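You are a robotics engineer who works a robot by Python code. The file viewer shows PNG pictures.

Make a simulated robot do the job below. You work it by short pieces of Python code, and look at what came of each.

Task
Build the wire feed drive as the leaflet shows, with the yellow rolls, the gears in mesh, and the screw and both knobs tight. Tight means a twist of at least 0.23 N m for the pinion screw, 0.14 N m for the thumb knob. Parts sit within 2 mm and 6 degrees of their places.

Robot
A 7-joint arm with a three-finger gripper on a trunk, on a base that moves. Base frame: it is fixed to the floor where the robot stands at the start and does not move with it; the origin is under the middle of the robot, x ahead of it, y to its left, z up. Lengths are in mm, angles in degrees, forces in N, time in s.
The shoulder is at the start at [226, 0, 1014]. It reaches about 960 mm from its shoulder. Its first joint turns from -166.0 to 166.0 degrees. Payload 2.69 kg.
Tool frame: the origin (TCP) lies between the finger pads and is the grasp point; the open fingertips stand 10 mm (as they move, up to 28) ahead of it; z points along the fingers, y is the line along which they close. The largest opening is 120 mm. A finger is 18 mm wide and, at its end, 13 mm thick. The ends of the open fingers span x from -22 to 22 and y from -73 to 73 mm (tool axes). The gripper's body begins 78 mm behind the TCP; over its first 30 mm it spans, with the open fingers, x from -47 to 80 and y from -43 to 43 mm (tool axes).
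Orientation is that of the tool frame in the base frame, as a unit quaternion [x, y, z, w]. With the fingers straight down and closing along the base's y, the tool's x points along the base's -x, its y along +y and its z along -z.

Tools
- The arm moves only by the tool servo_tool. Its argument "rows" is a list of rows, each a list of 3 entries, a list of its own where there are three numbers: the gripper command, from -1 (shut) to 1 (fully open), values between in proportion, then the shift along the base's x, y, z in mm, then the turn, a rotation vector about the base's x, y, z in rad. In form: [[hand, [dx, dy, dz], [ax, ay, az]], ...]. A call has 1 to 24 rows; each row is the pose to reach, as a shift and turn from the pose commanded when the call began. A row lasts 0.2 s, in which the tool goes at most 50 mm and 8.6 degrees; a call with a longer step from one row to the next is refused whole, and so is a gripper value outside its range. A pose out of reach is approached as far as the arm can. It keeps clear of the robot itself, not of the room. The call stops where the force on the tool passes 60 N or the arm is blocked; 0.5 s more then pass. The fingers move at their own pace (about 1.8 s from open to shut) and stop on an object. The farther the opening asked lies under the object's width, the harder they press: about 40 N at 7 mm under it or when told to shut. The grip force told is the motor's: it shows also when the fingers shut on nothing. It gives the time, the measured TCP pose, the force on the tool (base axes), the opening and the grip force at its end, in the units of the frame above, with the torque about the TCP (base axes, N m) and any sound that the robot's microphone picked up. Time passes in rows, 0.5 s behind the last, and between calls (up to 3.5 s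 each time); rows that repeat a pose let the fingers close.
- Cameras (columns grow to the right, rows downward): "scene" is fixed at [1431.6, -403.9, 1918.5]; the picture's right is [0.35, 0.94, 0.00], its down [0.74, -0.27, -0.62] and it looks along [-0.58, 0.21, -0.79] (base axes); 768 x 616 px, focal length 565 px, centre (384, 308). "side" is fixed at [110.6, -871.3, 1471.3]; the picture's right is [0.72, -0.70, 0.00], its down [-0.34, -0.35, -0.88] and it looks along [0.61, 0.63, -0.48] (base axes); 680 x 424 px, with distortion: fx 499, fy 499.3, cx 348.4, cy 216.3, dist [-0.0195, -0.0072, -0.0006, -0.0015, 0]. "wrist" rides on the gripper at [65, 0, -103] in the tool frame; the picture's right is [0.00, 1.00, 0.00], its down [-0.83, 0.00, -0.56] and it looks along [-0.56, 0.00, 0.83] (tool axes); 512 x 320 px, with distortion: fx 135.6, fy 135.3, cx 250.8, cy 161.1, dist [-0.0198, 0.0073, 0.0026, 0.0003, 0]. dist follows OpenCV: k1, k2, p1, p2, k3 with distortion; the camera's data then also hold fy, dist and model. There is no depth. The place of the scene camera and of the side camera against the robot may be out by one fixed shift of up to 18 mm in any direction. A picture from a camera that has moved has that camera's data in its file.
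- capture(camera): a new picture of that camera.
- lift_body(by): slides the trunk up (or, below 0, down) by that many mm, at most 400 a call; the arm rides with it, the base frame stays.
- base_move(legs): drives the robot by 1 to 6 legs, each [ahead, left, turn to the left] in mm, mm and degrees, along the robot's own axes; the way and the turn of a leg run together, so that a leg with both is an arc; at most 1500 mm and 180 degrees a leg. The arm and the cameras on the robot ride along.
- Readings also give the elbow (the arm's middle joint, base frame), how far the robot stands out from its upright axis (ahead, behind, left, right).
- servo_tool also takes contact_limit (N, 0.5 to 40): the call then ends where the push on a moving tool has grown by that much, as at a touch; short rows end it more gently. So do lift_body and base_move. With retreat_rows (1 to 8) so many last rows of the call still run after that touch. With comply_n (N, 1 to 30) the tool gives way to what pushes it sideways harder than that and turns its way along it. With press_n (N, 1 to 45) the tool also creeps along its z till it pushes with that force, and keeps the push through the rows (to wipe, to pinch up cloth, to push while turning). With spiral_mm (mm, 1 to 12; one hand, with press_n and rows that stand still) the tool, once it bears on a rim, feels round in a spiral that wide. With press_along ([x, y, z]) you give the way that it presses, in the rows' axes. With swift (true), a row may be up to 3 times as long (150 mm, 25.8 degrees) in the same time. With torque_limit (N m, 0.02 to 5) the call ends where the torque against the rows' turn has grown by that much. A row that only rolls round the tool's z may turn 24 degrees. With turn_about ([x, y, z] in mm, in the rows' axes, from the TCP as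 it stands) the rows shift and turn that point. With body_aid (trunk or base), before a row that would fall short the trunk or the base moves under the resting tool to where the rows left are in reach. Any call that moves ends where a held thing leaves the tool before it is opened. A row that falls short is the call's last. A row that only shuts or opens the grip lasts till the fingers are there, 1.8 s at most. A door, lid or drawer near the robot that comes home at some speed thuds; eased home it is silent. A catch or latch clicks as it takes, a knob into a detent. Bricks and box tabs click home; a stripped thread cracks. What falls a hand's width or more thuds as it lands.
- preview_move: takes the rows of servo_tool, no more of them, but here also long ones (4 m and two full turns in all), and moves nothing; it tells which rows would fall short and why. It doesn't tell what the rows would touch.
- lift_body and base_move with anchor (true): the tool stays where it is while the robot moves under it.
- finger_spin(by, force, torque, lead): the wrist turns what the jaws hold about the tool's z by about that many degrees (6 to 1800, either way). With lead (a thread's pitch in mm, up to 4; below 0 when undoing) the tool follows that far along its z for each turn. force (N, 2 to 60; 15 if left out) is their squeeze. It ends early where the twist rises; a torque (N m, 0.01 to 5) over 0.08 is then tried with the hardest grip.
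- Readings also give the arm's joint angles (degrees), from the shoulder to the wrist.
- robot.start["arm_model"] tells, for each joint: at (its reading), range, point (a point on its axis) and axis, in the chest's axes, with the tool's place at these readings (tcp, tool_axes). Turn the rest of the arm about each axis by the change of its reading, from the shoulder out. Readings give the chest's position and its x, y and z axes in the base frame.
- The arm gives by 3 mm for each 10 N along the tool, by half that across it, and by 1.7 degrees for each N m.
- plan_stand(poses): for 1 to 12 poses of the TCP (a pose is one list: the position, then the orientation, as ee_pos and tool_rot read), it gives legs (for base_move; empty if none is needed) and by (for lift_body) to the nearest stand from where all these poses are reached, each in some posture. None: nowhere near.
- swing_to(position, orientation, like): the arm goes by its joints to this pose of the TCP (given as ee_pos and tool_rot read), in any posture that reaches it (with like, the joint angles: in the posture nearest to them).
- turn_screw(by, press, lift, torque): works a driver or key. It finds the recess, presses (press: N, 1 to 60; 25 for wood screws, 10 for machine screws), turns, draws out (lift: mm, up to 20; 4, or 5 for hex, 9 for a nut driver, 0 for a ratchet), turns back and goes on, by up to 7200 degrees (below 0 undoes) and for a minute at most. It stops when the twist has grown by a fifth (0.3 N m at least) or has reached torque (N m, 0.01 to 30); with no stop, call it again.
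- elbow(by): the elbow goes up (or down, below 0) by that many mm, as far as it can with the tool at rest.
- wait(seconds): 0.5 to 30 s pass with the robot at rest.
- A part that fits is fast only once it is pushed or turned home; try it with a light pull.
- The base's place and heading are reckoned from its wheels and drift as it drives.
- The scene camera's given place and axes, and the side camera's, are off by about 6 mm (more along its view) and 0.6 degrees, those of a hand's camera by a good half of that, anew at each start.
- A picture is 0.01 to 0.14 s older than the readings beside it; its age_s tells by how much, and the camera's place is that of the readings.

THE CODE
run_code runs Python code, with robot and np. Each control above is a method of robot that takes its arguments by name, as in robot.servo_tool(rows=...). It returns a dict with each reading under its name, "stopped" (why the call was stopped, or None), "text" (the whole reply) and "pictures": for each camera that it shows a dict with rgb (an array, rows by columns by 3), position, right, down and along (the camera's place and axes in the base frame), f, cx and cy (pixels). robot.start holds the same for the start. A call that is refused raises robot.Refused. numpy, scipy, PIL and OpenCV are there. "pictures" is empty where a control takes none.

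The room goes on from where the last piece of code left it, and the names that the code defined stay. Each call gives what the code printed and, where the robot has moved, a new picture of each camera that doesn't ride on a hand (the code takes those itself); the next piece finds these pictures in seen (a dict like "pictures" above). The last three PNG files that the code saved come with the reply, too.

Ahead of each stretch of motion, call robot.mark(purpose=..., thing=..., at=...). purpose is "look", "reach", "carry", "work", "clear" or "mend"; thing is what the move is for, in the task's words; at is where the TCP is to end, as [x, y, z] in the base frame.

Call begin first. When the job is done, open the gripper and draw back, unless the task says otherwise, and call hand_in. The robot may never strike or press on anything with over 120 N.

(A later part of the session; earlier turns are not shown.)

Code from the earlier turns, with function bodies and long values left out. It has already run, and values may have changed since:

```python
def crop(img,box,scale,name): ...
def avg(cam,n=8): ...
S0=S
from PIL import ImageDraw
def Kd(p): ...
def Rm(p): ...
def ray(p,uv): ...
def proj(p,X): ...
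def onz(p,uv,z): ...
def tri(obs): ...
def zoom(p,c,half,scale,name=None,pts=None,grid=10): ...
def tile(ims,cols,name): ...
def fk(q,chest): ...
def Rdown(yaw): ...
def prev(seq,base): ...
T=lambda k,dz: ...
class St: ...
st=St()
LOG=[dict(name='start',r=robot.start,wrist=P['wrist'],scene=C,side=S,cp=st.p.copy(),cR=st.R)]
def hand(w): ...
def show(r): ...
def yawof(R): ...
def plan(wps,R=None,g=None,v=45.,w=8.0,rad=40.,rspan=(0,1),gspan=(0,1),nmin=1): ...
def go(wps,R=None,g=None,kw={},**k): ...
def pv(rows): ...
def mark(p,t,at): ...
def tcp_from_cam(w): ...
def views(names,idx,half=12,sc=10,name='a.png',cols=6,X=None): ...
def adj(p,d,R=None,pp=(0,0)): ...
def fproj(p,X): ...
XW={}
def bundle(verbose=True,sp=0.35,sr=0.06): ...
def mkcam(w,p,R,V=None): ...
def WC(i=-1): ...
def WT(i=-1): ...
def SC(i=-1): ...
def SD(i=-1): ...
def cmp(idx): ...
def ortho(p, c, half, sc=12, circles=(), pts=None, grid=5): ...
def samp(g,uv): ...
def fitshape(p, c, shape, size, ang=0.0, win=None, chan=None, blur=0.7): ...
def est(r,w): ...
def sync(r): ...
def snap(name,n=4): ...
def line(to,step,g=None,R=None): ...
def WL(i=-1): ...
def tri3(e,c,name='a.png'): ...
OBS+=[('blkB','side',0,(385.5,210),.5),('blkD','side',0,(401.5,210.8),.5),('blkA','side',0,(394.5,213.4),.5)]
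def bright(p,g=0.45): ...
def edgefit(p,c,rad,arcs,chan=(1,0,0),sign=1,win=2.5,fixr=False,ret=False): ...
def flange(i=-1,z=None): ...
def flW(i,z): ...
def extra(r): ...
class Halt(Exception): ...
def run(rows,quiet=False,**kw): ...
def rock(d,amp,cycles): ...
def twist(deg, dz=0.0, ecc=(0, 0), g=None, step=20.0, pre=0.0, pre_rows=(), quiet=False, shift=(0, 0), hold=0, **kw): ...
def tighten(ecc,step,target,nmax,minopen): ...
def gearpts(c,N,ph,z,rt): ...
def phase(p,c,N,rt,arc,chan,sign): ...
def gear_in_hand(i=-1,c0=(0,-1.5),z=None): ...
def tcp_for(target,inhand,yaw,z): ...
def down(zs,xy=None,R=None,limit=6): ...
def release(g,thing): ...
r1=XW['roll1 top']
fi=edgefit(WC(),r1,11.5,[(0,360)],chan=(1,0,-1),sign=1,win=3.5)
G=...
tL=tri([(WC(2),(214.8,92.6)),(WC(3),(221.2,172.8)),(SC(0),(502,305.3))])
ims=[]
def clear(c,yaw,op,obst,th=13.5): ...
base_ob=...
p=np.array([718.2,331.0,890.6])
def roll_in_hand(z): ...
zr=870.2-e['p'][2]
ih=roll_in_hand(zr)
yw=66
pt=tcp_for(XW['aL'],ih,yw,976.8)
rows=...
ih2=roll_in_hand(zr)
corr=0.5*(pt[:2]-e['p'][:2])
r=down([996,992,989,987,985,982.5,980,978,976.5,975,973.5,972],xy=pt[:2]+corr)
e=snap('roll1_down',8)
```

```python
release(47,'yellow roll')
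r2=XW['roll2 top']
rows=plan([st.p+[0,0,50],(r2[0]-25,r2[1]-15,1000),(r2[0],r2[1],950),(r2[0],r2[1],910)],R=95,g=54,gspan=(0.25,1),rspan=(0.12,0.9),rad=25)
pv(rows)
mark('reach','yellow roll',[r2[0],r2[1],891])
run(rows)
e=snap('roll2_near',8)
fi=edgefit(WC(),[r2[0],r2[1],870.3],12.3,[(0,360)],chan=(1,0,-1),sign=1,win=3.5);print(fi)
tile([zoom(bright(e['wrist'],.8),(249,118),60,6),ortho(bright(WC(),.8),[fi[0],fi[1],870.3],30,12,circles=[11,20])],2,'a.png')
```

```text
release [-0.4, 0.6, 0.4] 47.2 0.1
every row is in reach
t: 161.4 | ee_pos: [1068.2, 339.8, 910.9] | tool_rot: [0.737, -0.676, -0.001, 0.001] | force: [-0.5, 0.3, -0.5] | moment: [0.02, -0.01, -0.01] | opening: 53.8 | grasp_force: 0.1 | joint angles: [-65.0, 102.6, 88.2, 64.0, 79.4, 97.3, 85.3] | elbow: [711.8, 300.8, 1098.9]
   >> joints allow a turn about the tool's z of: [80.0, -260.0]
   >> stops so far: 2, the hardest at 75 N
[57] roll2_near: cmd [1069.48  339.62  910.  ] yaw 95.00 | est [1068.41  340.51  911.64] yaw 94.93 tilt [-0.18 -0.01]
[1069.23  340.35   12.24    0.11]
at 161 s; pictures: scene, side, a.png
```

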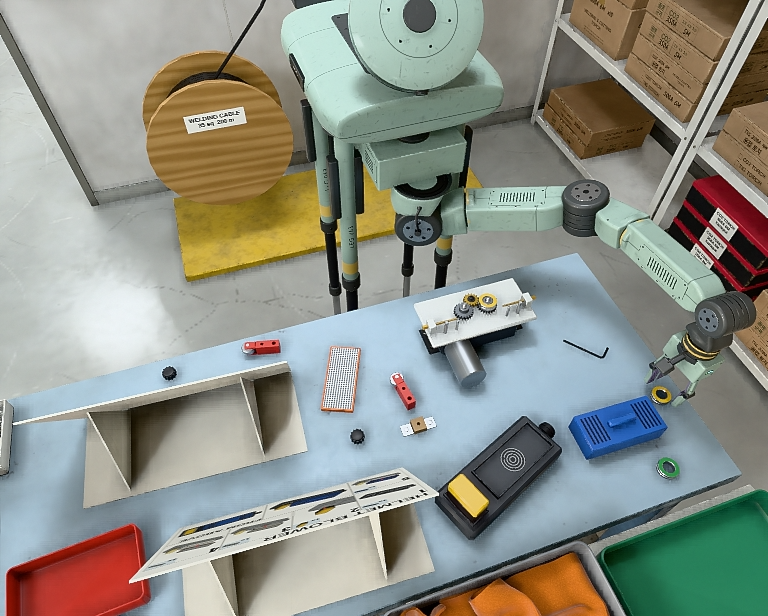

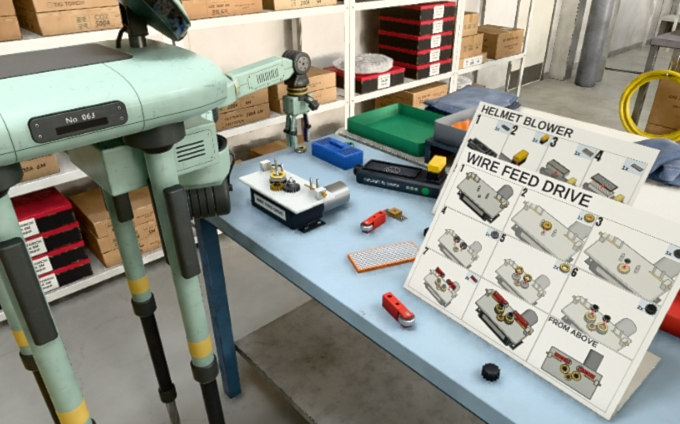

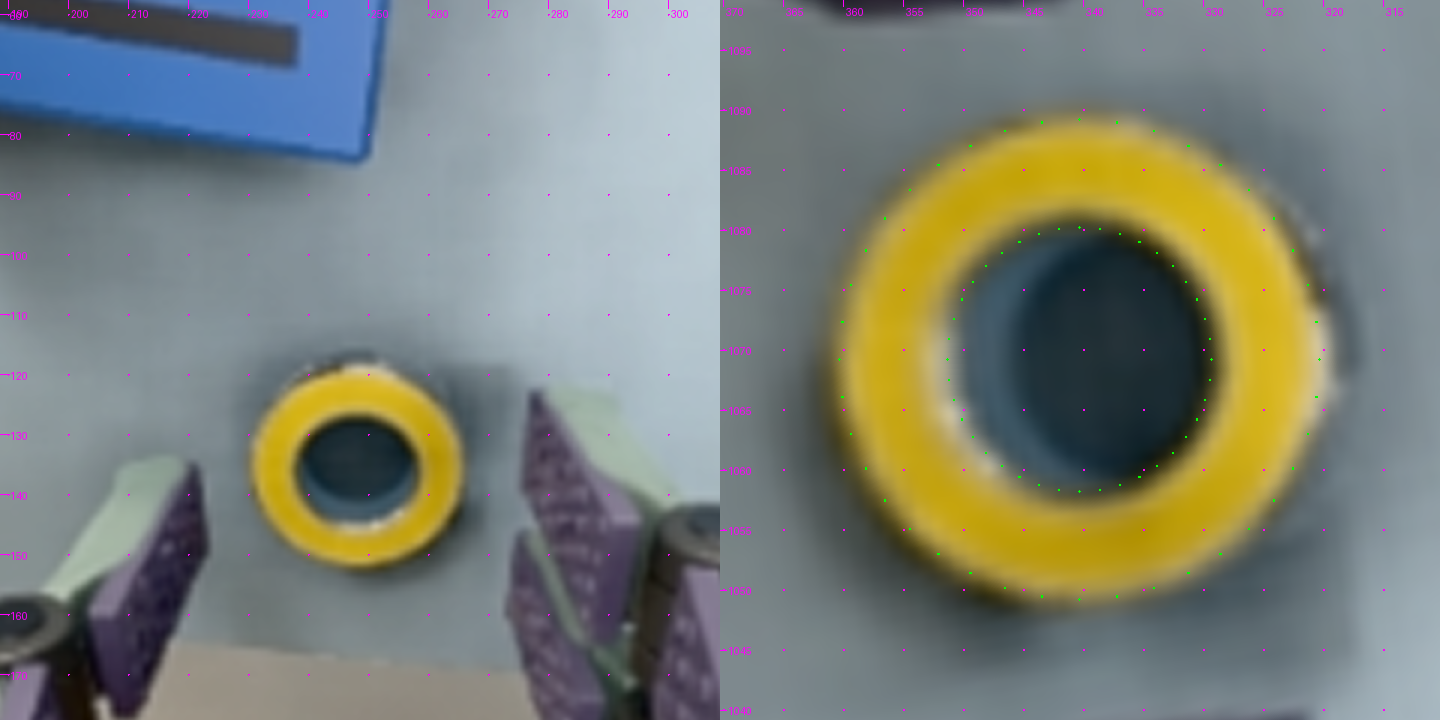

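```python
r=run(line([1069.9,339.6,890.3],5),contact_limit=6,quiet=True)
assert not r['stopped']
r=run([(32,st.p,st.R)]*2)
assert 37<r['opening']<41
e=snap('roll2_grip',8)
zr=870.2-e['p'][2];ih=roll_in_hand(zr);hb=e['p'][2]-860
yw=115;pt=tcp_for(XW['aR'],ih,yw,944.8+hb)
mark('carry','yellow roll',pt)
go([np.r_[st.p[:2]+[-15,-2],975],(850,90,1025),np.r_[pt[:2],1025],np.r_[pt[:2],1000]],R=yw,rad=35,v=42,rspan=(0.1,0.9))
e=snap('roll2_over',8);print('target',pt);ih2=roll_in_hand(zr)
assert np.linalg.norm(ih2-ih)<0.7
corr=0.4*(pt[:2]-e['p'][:2])+[0,-0.3]
r=down(pt[2]+np.array([19,15,12,10,8,5.5,3,1,-0.5,-2,-3.5,-5,-6]),xy=pt[:2]+corr)
e=snap('roll2_down',8)
tri3(e,XW['aR']-[0,0,15],'a.png')
```

```text
t: 163.7 | ee_pos: [1070.6, 338.9, 890.6] | tool_rot: [0.737, -0.676, -0.001, 0.001] | force: [-0.2, 0.4, -0.1] | moment: [0.01, 0.03, -0.04] | opening: 39.1 | grasp_force: 35.8 | joint angles: [-65.2, 101.2, 89.1, 64.8, 80.2, 95.8, 84.9] | elbow: [715.0, 304.2, 1085.1]
   >> mean force: [-0.07, 0.19, 0.33]
   >> joints allow a turn about the tool's z of: [80.0, -260.0]
   >> stops so far: 2, the hardest at 75 N
[58] roll2_grip: cmd [1069.9  339.6  890.3] yaw 95.00 | est [1069.87  340.14  892.06] yaw 94.98 tilt [-0.21  0.05]
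-21.857351947766688 [-0.35 -0.1  12.34  0.1 ] [-0.32  0.08 19.6   0.1 ]
t: 167.6 | ee_pos: [775.7, 8.9, 999.8] | tool_rot: [0.844, -0.536, -0.001, 0.0] | force: [0.9, 0.9, 0.1] | moment: [-0.01, 0.05, -0.01] | opening: 39.1 | grasp_force: 39.3 | joint angles: [-81.2, 110.1, 51.5, 137.4, 47.9, 98.4, -1.5] | elbow: [607.2, 321.3, 1158.1]
   >> joints allow a turn about the tool's z of: [180.0, -10.0]
   >> stops so far: 2, the hardest at 75 N
[59] roll2_over: cmd [ 775.59   10.71 1000.  ] yaw 115.00 | est [ 775.51   10.43 1000.13] yaw 115.15 tilt [-0.09  0.03]
target [775.59  10.71 976.86]
-21.857351947766688 [-0.35  0.17 12.57  0.1 ] [-0.36  0.07 19.32  0.11]
t: 169.2 | ee_pos: [776.3, 8.8, 987.3] | tool_rot: [0.844, -0.536, -0.001, 0.0] | force: [0.4, -0.4, -1.6] | moment: [0.01, 0.05, -0.01] | opening: 39.1 | grasp_force: 38.9 | joint angles: [-81.2, 109.4, 53.0, 138.8, 49.3, 97.2, -1.9] | elbow: [612.2, 323.5, 1156.7]
   >> joints allow a turn about the tool's z of: [180.0, -10.0]
   >> stops so far: 2, the hardest at 75 N
   >> stopped in row 6: the force on the tool changed by as much as was asked; the commanded pose now lies on the row's line, as far along as the tool got
   STOPPED stopped in row 6: the force on the tool changed by as much as was asked; the commanded pose now lies on the row's line, as far along as the tool got
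[60] roll2_down: cmd [775.63  10.52 988.28] yaw 115.00 | est [775.82   9.73 988.28] yaw 115.17 tilt [-0.11  0.04]
at 169 s; pictures: scene, side, a.png
```

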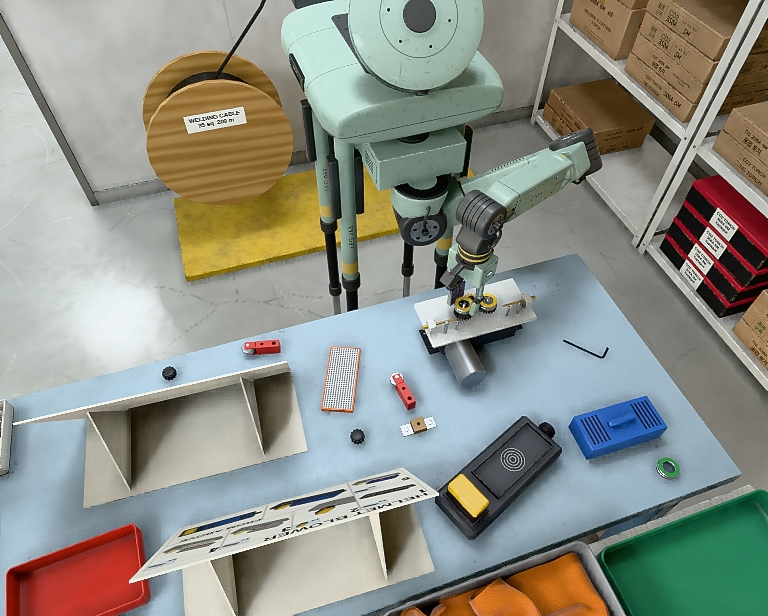

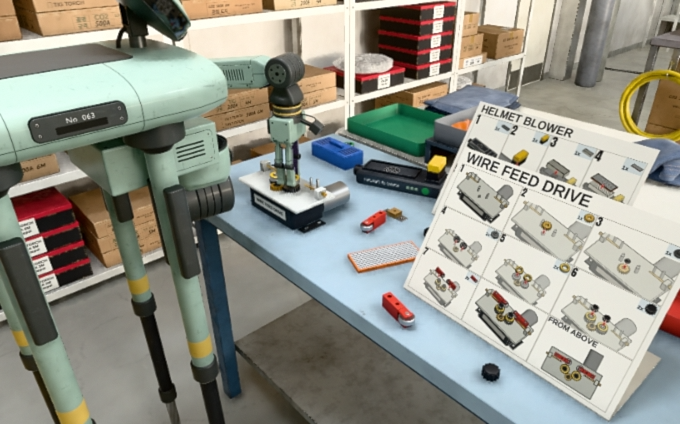

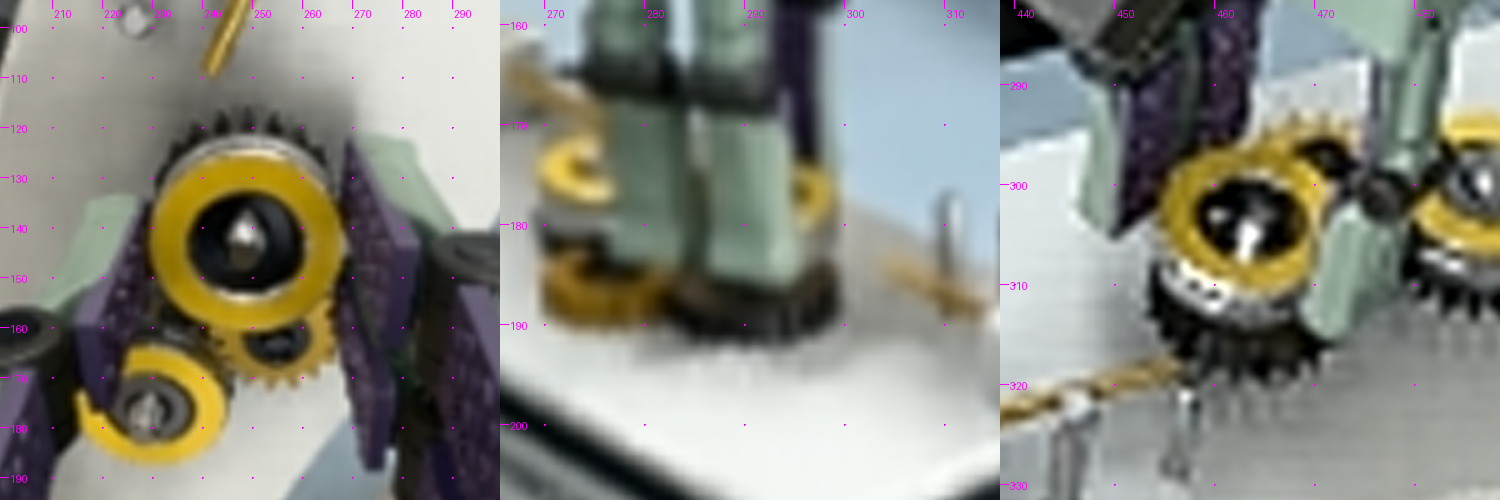

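```python
print(roll_in_hand(zr))
tile([ortho(bright(WL(),.6),[-0.35,0.1,967.4-987.8],14,24,circles=[3.2,12.3]),ortho(bright(WL(),.6),[-0.35,0.1,955.3-987.8],14,24,circles=[5.3,11]),ortho(bright(WL(56),.6),[-0.3,0.15,967.4-976.87],14,24,circles=[3.2]),ortho(bright(WL(),.6),[-0.35,0.1,944.8-987.8],28,12,circles=[22])],2,'a.png')
print(edgefit(WC(),np.r_[XW['aL'][:2],955.1],12.3,[(20,300)],chan=(1,0,-1),sign=1,win=3),XW['aL'])
```

```text
-21.857351947766688 [-0.45  0.17 12.58  0.18] [-0.24  0.16 19.78  0.11]
[-0.35  0.17]
[776.34  68.24  12.34   0.19] [776.36  66.12 967.59]
at 169 s; pictures: a.png
```

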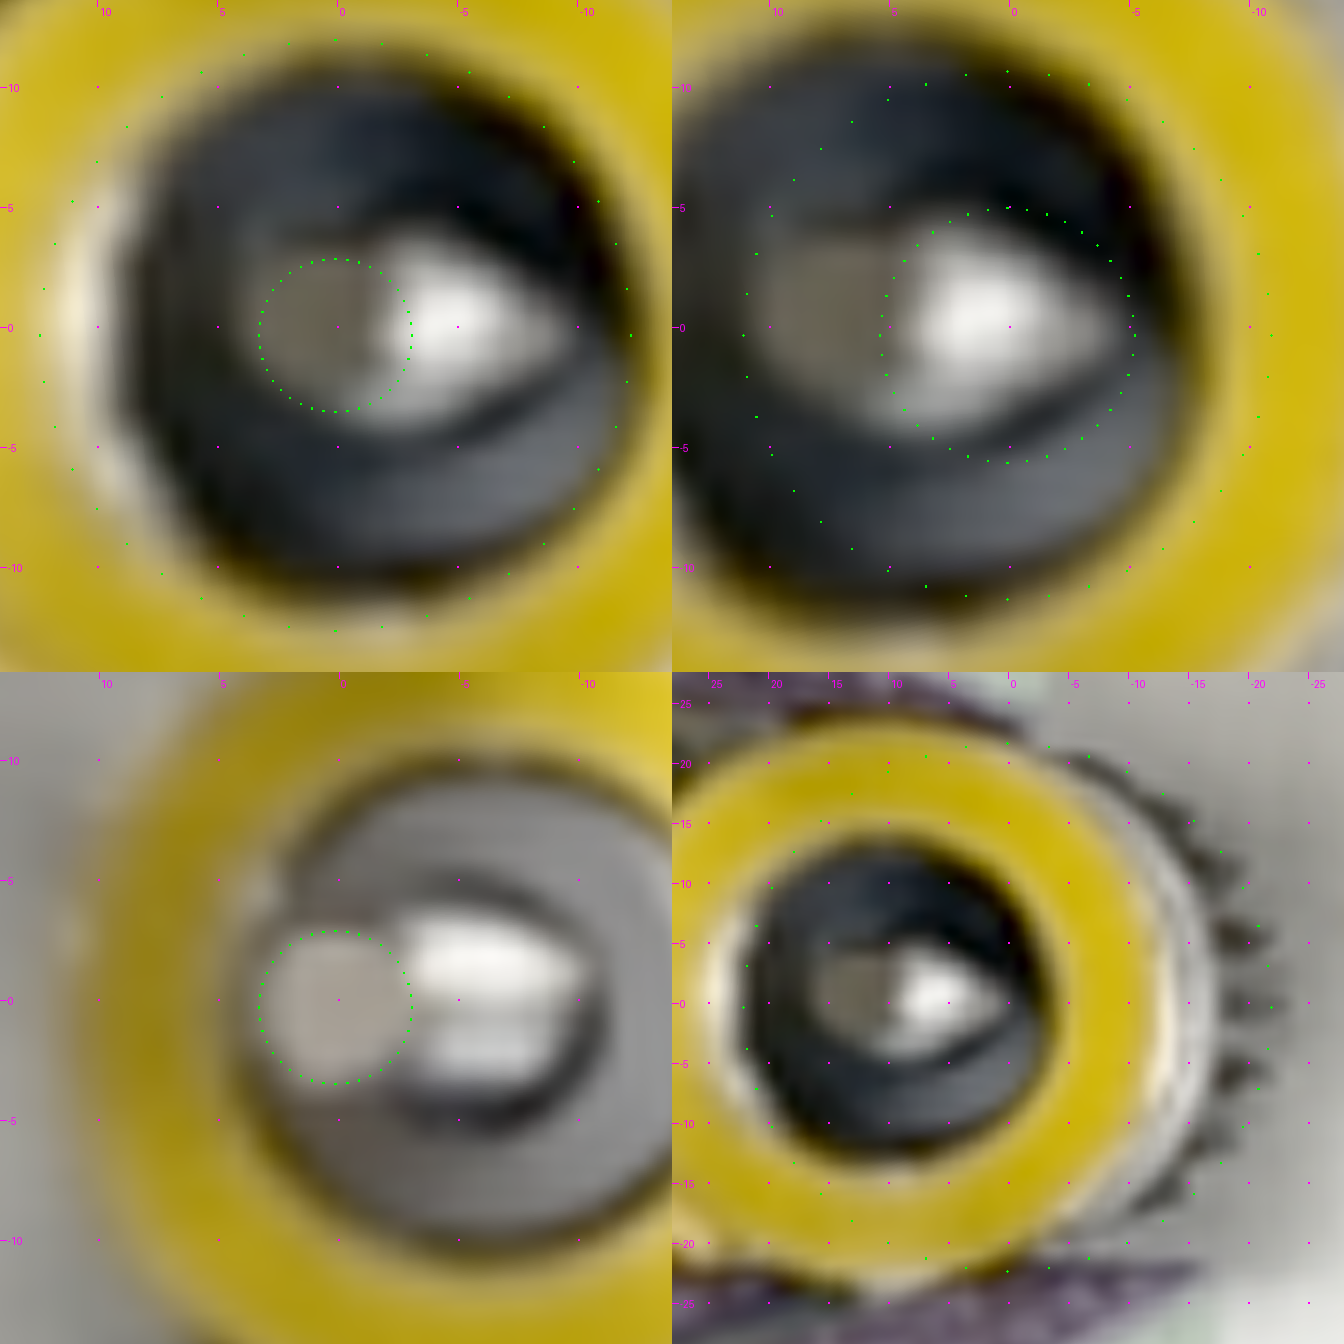

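```python
r=down([988.6,988,986.5,985,982.5,980,978,976.5,975,973.5,972,971],xy=st.p[:2]+[0.1,1.0])
e=snap('roll2_down',8)
tri3(e,XW['aR']-[0,0,15],'a.png')
```

```text
t: 172.1 | ee_pos: [776.1, 11.0, 976.7] | tool_rot: [0.844, -0.536, -0.001, 0.0] | force: [-0.4, -1.2, 0.3] | moment: [-0.03, 0.02, 0.01] | opening: 39.1 | grasp_force: 38.8 | joint angles: [-81.6, 108.5, 54.4, 140.0, 50.8, 96.5, -1.8] | elbow: [609.9, 327.5, 1148.6]
   >> joints allow a turn about the tool's z of: [180.0, -10.0]
   >> stops so far: 2, the hardest at 75 N
   >> stopped in row 12: the force on the tool changed by as much as was asked; the commanded pose now lies on the row's line, as far along as the tool got
   STOPPED stopped in row 12: the force on the tool changed by as much as was asked; the commanded pose now lies on the row's line, as far along as the tool got
[61] roll2_down: cmd [775.73  11.52 977.33] yaw 115.00 | est [775.59  12.21 977.33] yaw 115.15 tilt [-0.11  0.05]
at 172 s; pictures: scene, side, a.png
```

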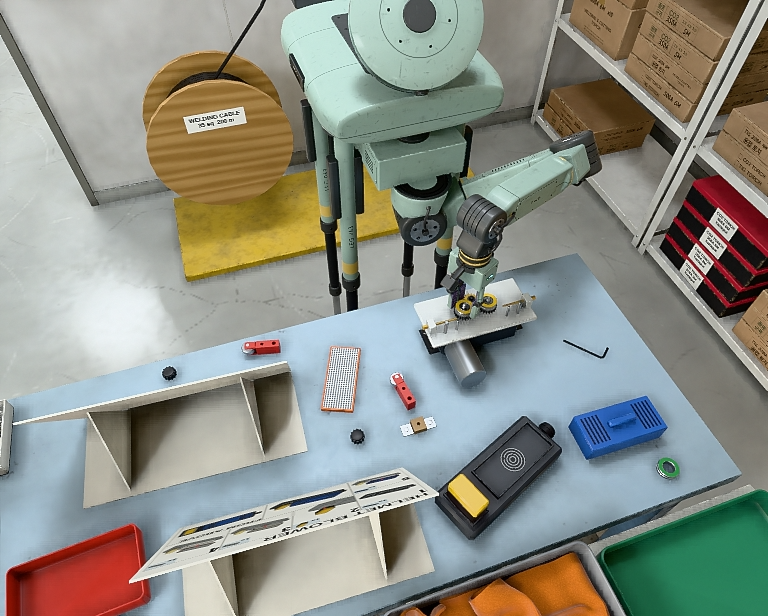

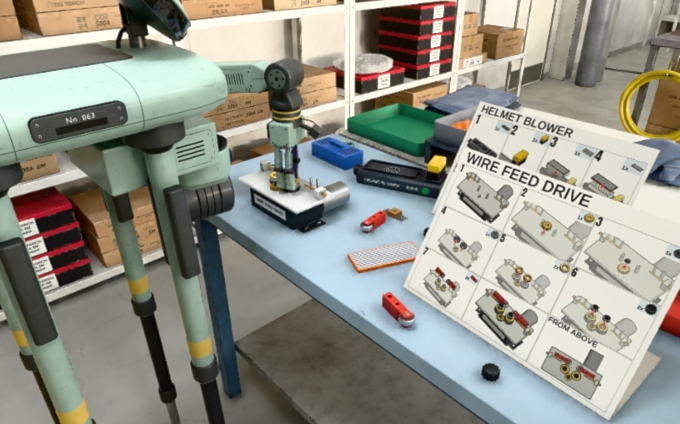

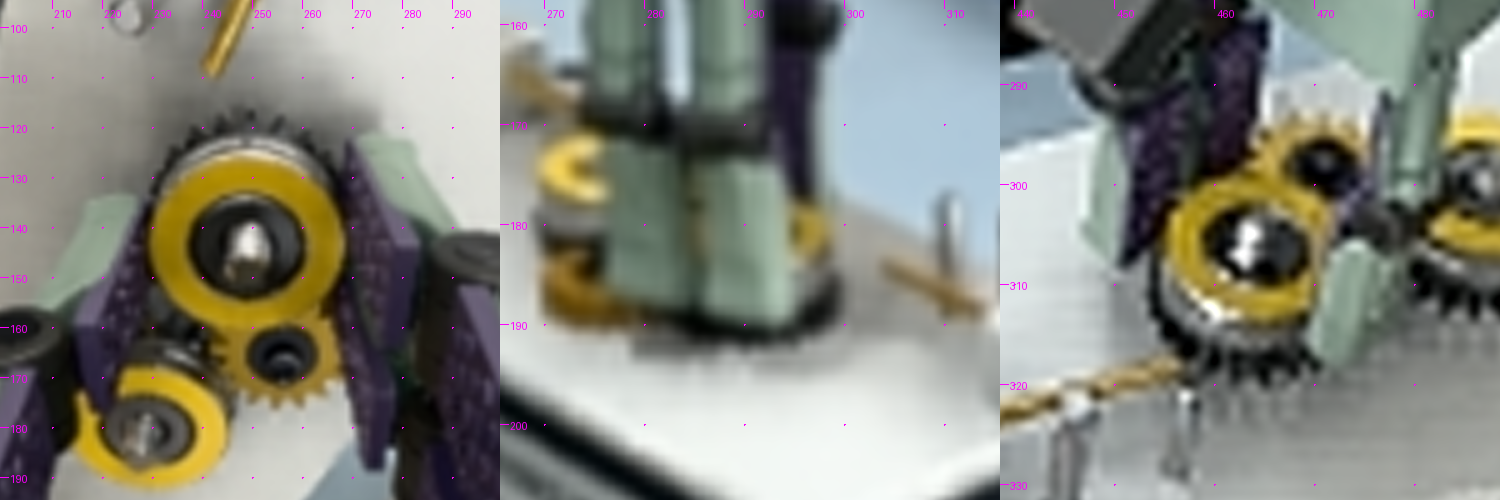

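```python
print('leaf1 top',tri([(SC(0),(288,362.5)),(SD(0),(467,148.5))]),'bot',onz(SD(0),(404,287),860),onz(SD(0),(609,421),860),'topR',onz(SC(0),(14,422),1122))
print('leaf2 top',tri([(SC(0),(440,495)),(SD(0),(479,100))]),'bot',onz(SC(0),(403,467),860),onz(SC(0),(178,532),860))
k1=XW['knob1 top'];k2=onz(SC(0),(356.8,434.6),k1[2]);print(k1,k2)
release(47,'yellow roll')
rows=plan([st.p+[0,0,45],(k2[0]-10,k2[1]+90,1000),(k2[0],k2[1],960),(k2[0],k2[1],925)],R=165,g=46,gspan=(0.25,1),rspan=(0.1,0.85),rad=25)
pv(rows)
assert onz(SC(0),(403,467),860)[0]>1005
mark('reach','thumb knob',[k2[0],k2[1],895])
run(rows)
e=snap('knob2_near',12)
zoom(e['wrist'],(256,130),(256,130),2.5,'b.png',grid=20)
tile([zoom(bright(e['wrist'],.5),(249,133),25,14),ortho(bright(WC(),.5),k2,25,14,circles=[11,15]),zoom(bright(S0,.5),(490,372),14,25),zoom(bright(LOG[11]['wrist'],.5),fproj(WC(11),k2),25,14)],2,'a.png')
```

```text
leaf1 top (array([ 899.7 , -387.29, 1122.36]), [2.941881726750987, 2.9418817267511272]) bot [ 751.99 -376.66  860.  ] [ 721.81 -798.09  860.  ] topR [ 861.36 -806.85 1122.  ]
leaf2 top (array([1186.22, -234.25, 1126.1 ]), [1.7580752483316322, 1.7580752483315816]) bot [1032.2  -224.77  860.  ] [1009.47 -651.33  860.  ]
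[ 669.82 -625.4   877.43] [ 945.48 -290.17  877.43]
release [0.1, 0.8, -0.2] 47.3 0.0
every row is in reach
t: 175.7 | ee_pos: [943.3, -291.2, 924.8] | tool_rot: [0.992, -0.129, -0.001, 0.001] | force: [-0.3, -0.4, -0.8] | moment: [-0.01, 0.01, 0.0] | opening: 47.3 | grasp_force: 0.1 | joint angles: [-16.1, 108.0, 84.1, 98.2, 71.3, 93.1, -68.7] | elbow: [872.1, 62.2, 1130.1]
   >> joints allow a turn about the tool's z of: [240.0, -110.0]
   >> stops so far: 2, the hardest at 75 N
[62] knob2_near: cmd [ 945.48 -290.17  925.  ] yaw 165.00 | est [ 944.19 -290.77  925.55] yaw 165.27 tilt [-0.06 -0.04]
at 176 s; pictures: scene, side, b.png, a.png
```

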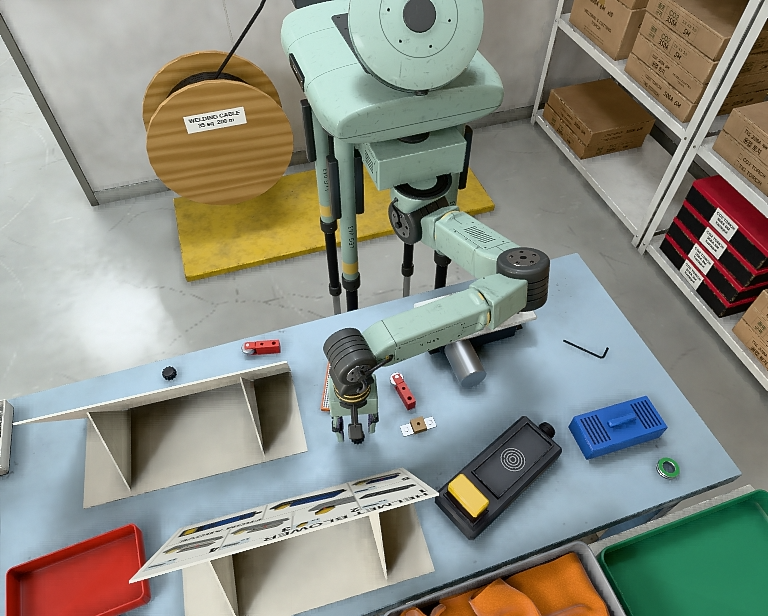

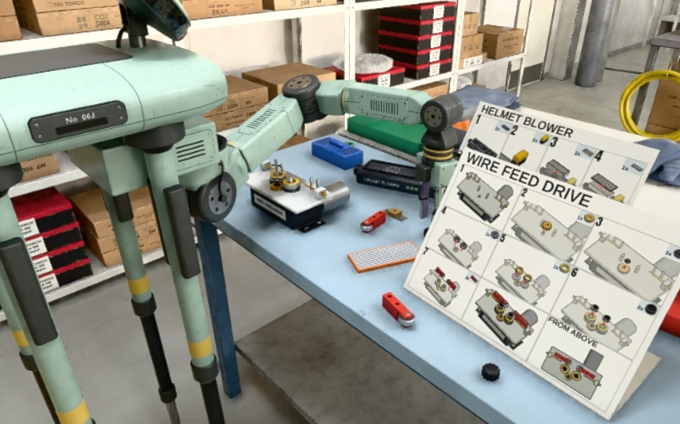

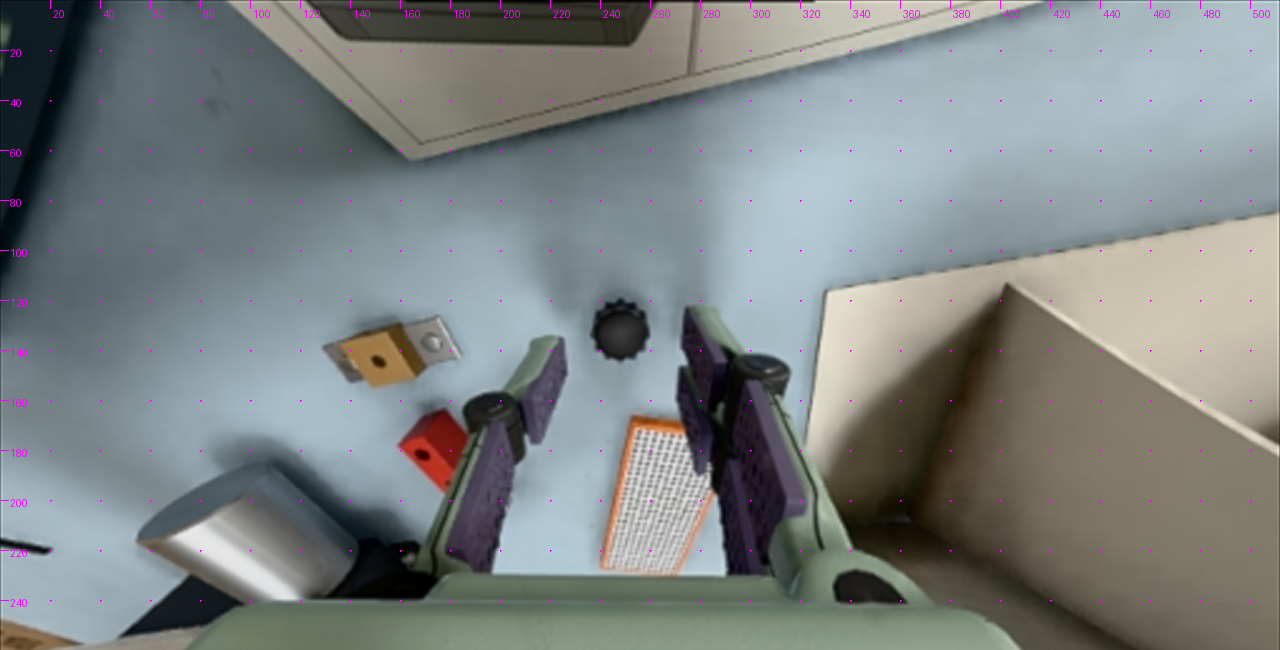

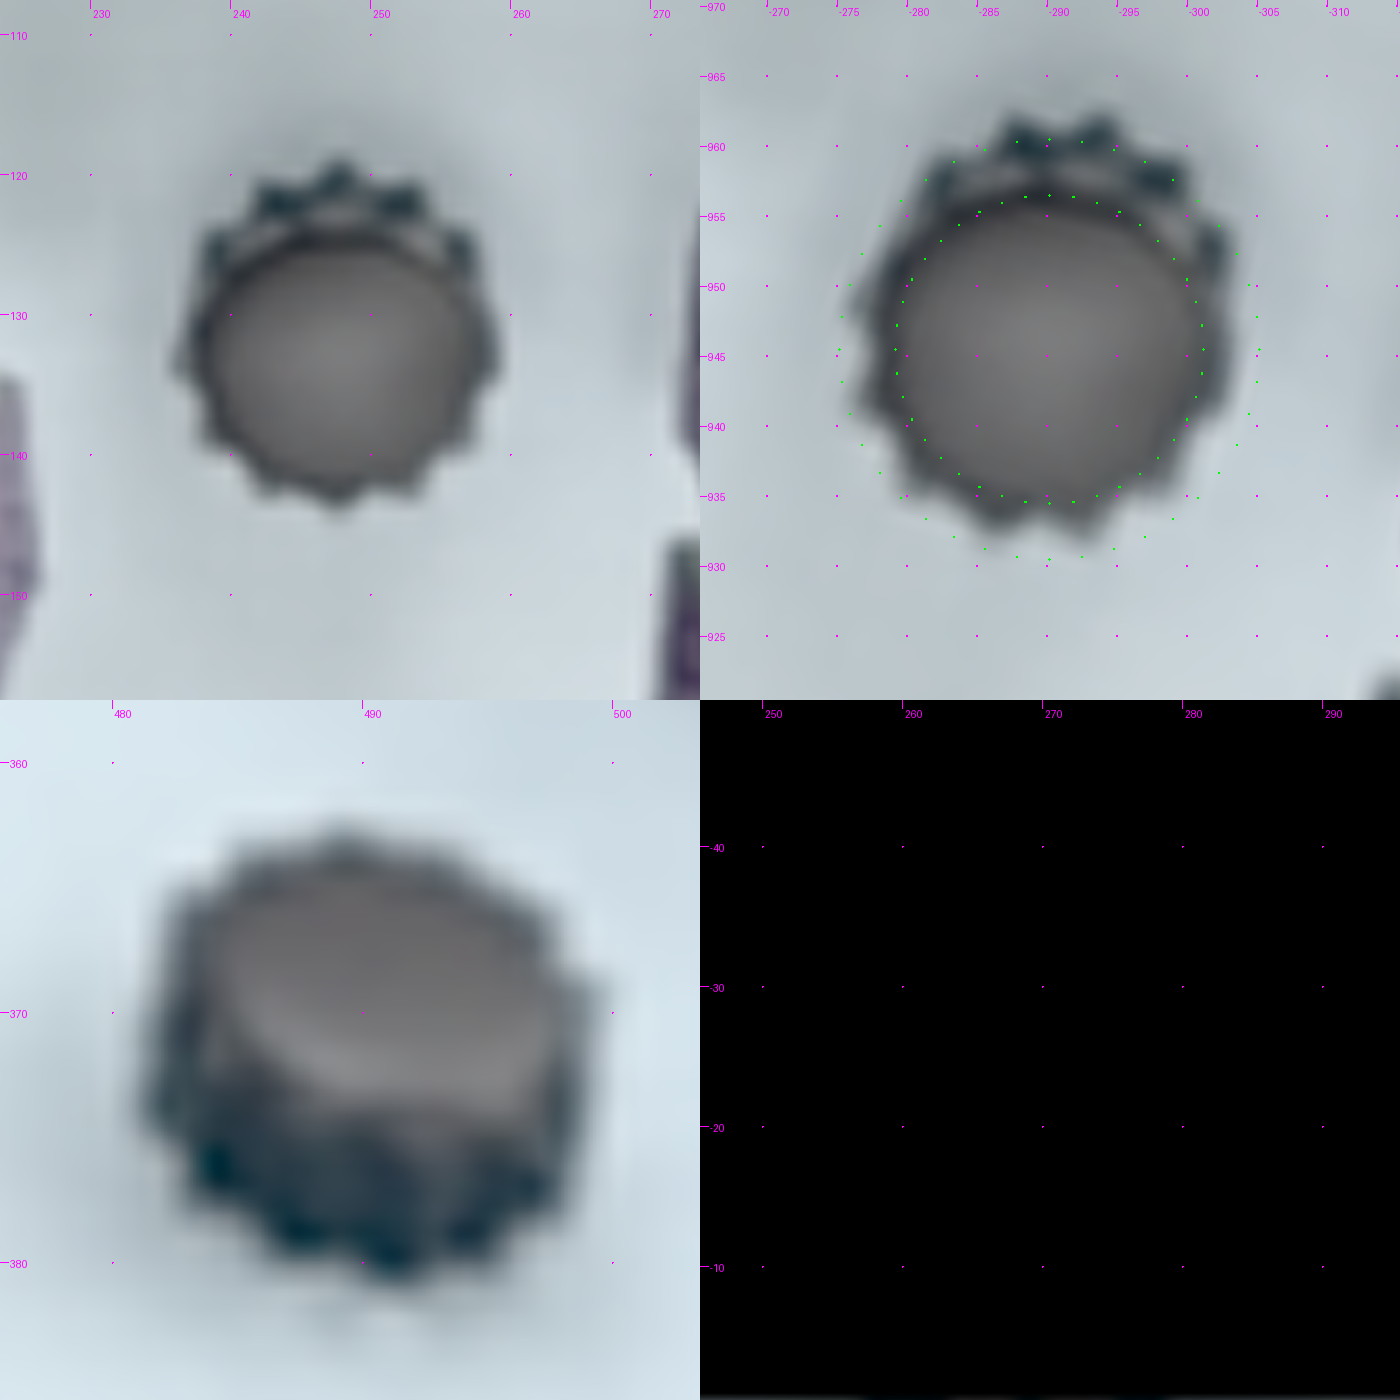

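```python
r=run(line([946.0,-289.3,893],6),contact_limit=6,quiet=True)
assert not r['stopped']
r=run([(18,st.p,st.R)]*2)
e=snap('knob2_grip',12)
hb=e['p'][2]-860
def knob_in_hand(hb,name='a.png'):
    w=bright(WL(),.5)
    f1=edgefit(w,[0,0,17-hb],11.3,[(0,360)],chan=(1,1,1),sign=-1,win=2)
    f2=edgefit(w,[0,0,15-hb],13,[(40,140)],chan=(1,1,1),sign=1,win=3,fixr=True)
    f3=edgefit(w,[0,0,0-hb],13,[(220,320)],chan=(1,1,1),sign=1,win=3,fixr=True)
    print(f1,f2,f3)
    tile([ortho(w,[0,0,17-hb],20,14,circles=[11.3]),ortho(w,[0,0,15-hb],20,14,circles=[13]),ortho(w,[0,0,-hb],20,14,circles=[13])],3,name)
knob_in_hand(hb)
```

```text
t: 178.6 | ee_pos: [944.7, -291.5, 891.6] | tool_rot: [0.992, -0.129, -0.001, 0.0] | force: [0.4, 0.2, 0.3] | moment: [0.02, -0.02, 0.03] | opening: 26.8 | grasp_force: 38.6 | joint angles: [-16.5, 105.7, 86.8, 100.2, 73.8, 90.3, -69.4] | elbow: [874.8, 63.1, 1115.7]
   >> mean force: [-0.29, 0.23, -0.02]
   >> joints allow a turn about the tool's z of: [240.0, -110.0]
   >> stops so far: 2, the hardest at 75 N
[63] knob2_grip: cmd [ 946.  -289.3  893. ] yaw 165.00 | est [ 944.64 -290.01  892.31] yaw 165.21 tilt [-0.09  0.02]
[-0.46 -1.03 10.33  0.38] [-0.4  -0.39 13.    0.27] [-1.09  0.48 13.    0.51]
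at 179 s; pictures: scene, side, a.png
```

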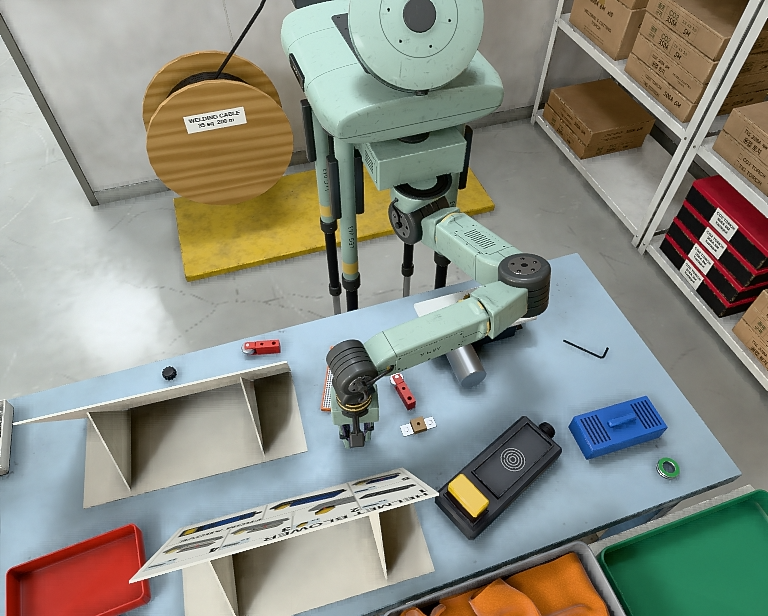

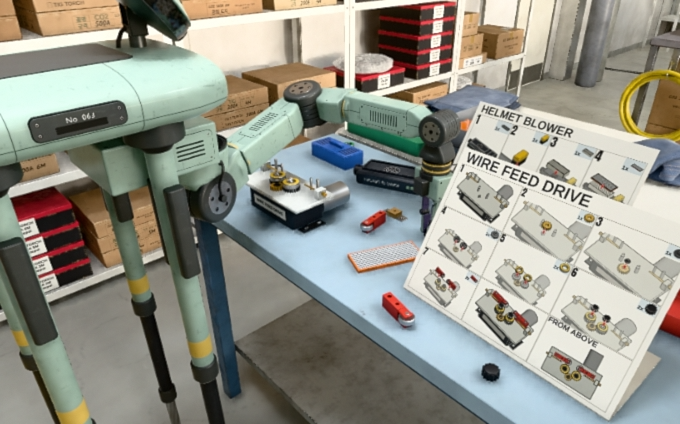

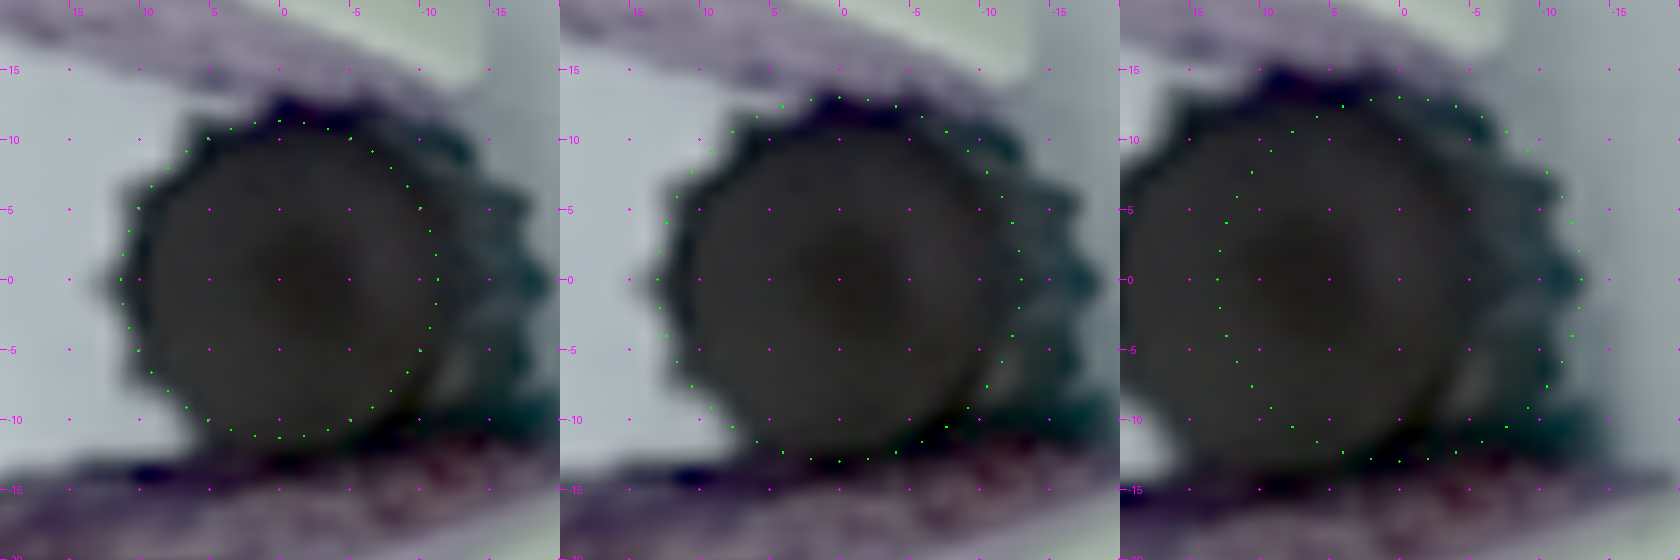

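```python
AL=np.array([776.5,66.6,967.5]);AR=np.array([775.35,11.0,967.5])
ih=(-0.4,0.0);yw=240;pt=tcp_for(AL,ih,yw,955.3+hb)
rows=plan([np.r_[st.p[:2]+[-3,15],975],(860,-90,1025),np.r_[pt[:2],1027],np.r_[pt[:2],1006]],R=yw,rad=35,v=42,rspan=(0.15,0.9));pv(rows)
mark('carry','thumb knob',pt)
run(rows)
e=snap('knob2_over',8);print('target',pt)
knob_in_hand(hb)
print(edgefit(WC(),np.r_[AR[:2],955.3],12.3,[(0,360)],chan=(1,0,-1),sign=1,win=3),edgefit(WC(),np.r_[AL[:2],955.3],19.5,[(10,110)],chan=(1,0,-1),sign=-1,win=3,fixr=True))
tri3(e,AL,'b.png')
```

```text
every row is in reach
t: 182.5 | ee_pos: [774.3, 67.9, 1004.6] | tool_rot: [0.866, 0.501, 0.0, 0.001] | force: [0.5, 0.5, 0.6] | moment: [0.01, -0.02, -0.03] | opening: 26.8 | grasp_force: 38.6 | joint angles: [-90.2, 106.2, 50.9, 135.7, 49.9, 102.8, -115.9] | elbow: [556.2, 340.6, 1138.1]
   >> joints allow a turn about the tool's z of: [290.0, -20.0]
   >> stops so far: 2, the hardest at 75 N
[64] knob2_over: cmd [ 776.15   66.8  1006.  ] yaw 240.00 | est [ 774.91   68.66 1006.03] yaw 240.12 tilt [ 0.05 -0.1 ]
target [776.15  66.8  987.61]
[-0.32 -1.55 11.08  0.28] [-0.58  0.34 13.    0.78] [-1.88 -2.47 13.    0.2 ]
[773.28  13.26   9.29   1.38] [775.48  65.08  19.5    0.11]
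at 182 s; pictures: scene, side, a.png, b.png
```

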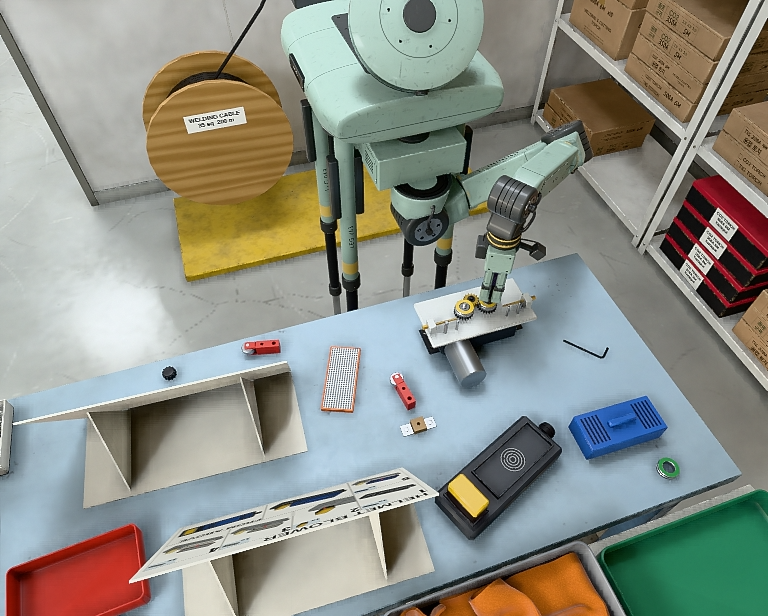

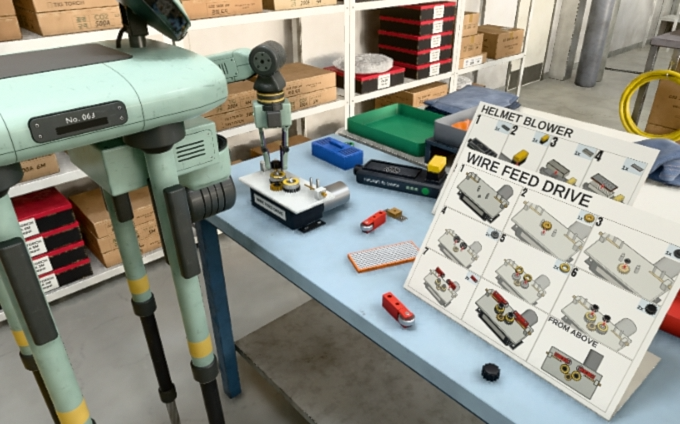

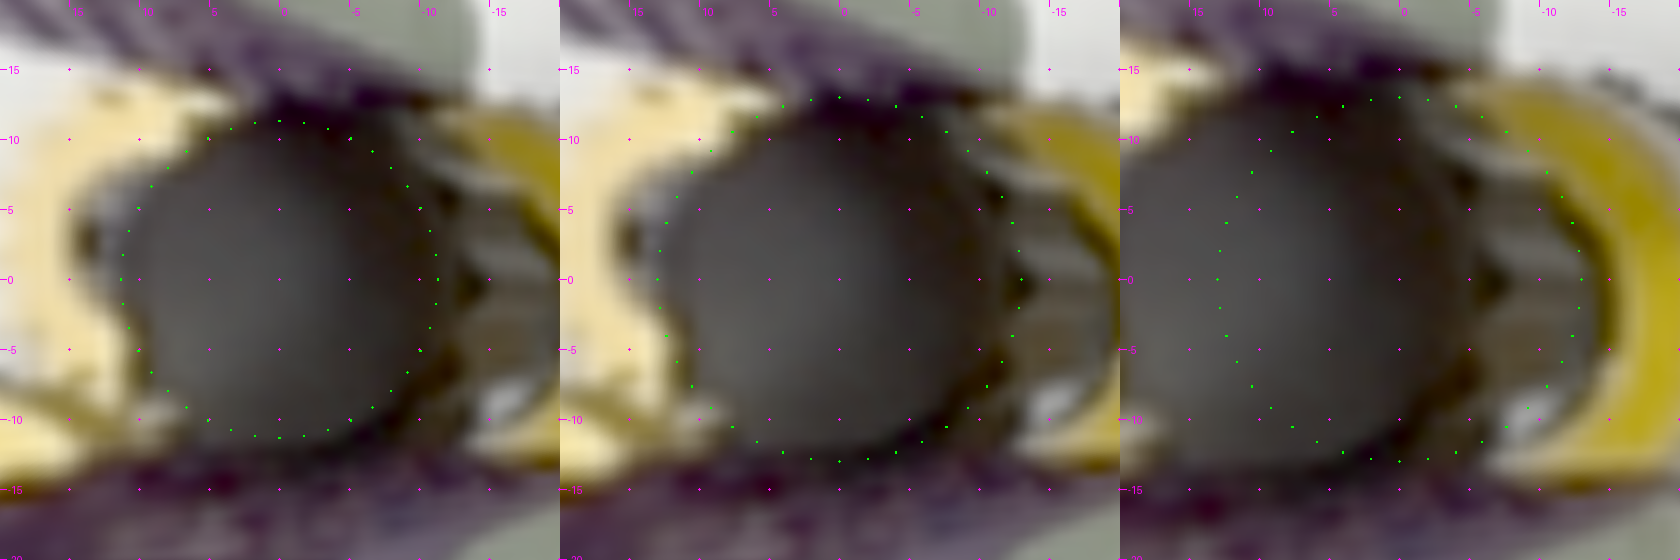

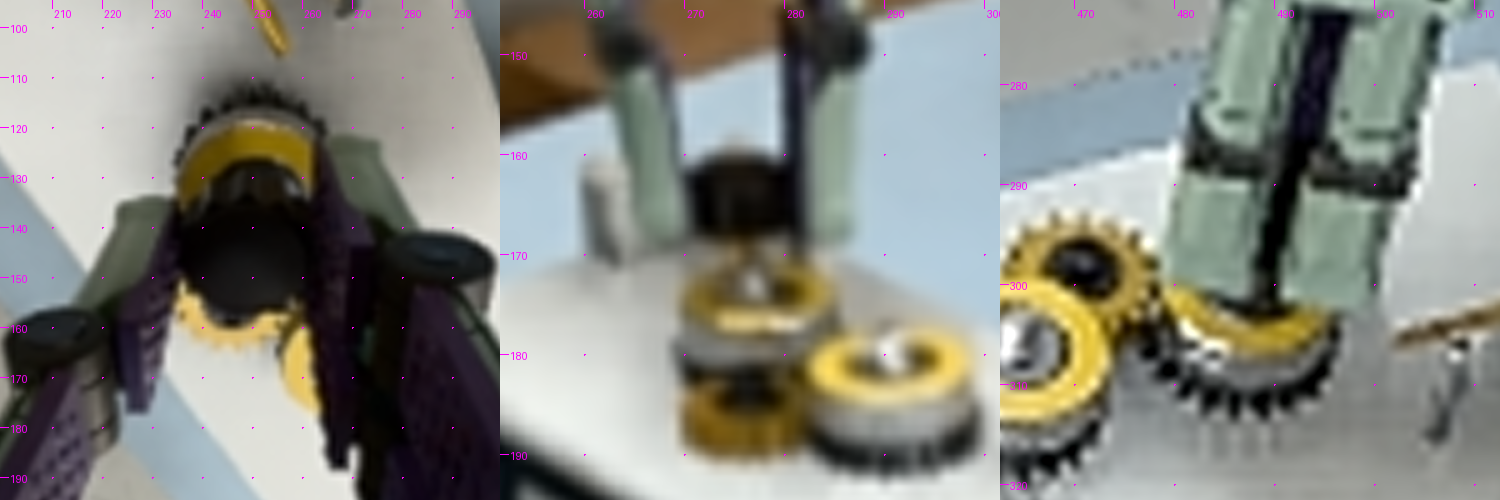

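```python
r=down([1004.5,1003,1001.5,1000,998.5,997,995.5,994,992.5,991,989.5,988,986.5],xy=pt[:2]+[0.6,-1.5],limit=4)
e=snap('knob2_set',8)
def rollc(A,i=-1):
    y=yawof(LOG[i]['R'])-180
    return edgefit(WC(i),np.r_[A[:2],954.8],19.5,[(y-42,y+42)],chan=(1,0,-1),sign=-1,win=3,fixr=True)
print(rollc(AL))
tri3(e,AL,'a.png')
```

```text
t: 184.8 | ee_pos: [777.1, 65.6, 994.9] | tool_rot: [0.866, 0.501, 0.0, 0.001] | force: [-0.6, -0.2, -0.8] | moment: [-0.02, -0.02, 0.0] | opening: 26.8 | grasp_force: 38.5 | joint angles: [-90.1, 105.8, 52.3, 136.8, 51.1, 101.7, -116.3] | elbow: [557.7, 339.2, 1135.1]
   >> joints allow a turn about the tool's z of: [300.0, -20.0]
   >> stops so far: 2, the hardest at 75 N
   >> stopped in row 9: the force on the tool changed by as much as was asked; the commanded pose now lies on the row's line, as far along as the tool got
   STOPPED stopped in row 9: the force on the tool changed by as much as was asked; the commanded pose now lies on the row's line, as far along as the tool got
[65] knob2_set: cmd [776.75  65.3  995.21] yaw 240.00 | est [776.62  66.13 995.21] yaw 240.09 tilt [ 0.08 -0.11]
[775.74  64.62  19.5    0.19]
at 185 s; pictures: scene, side, a.png
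```

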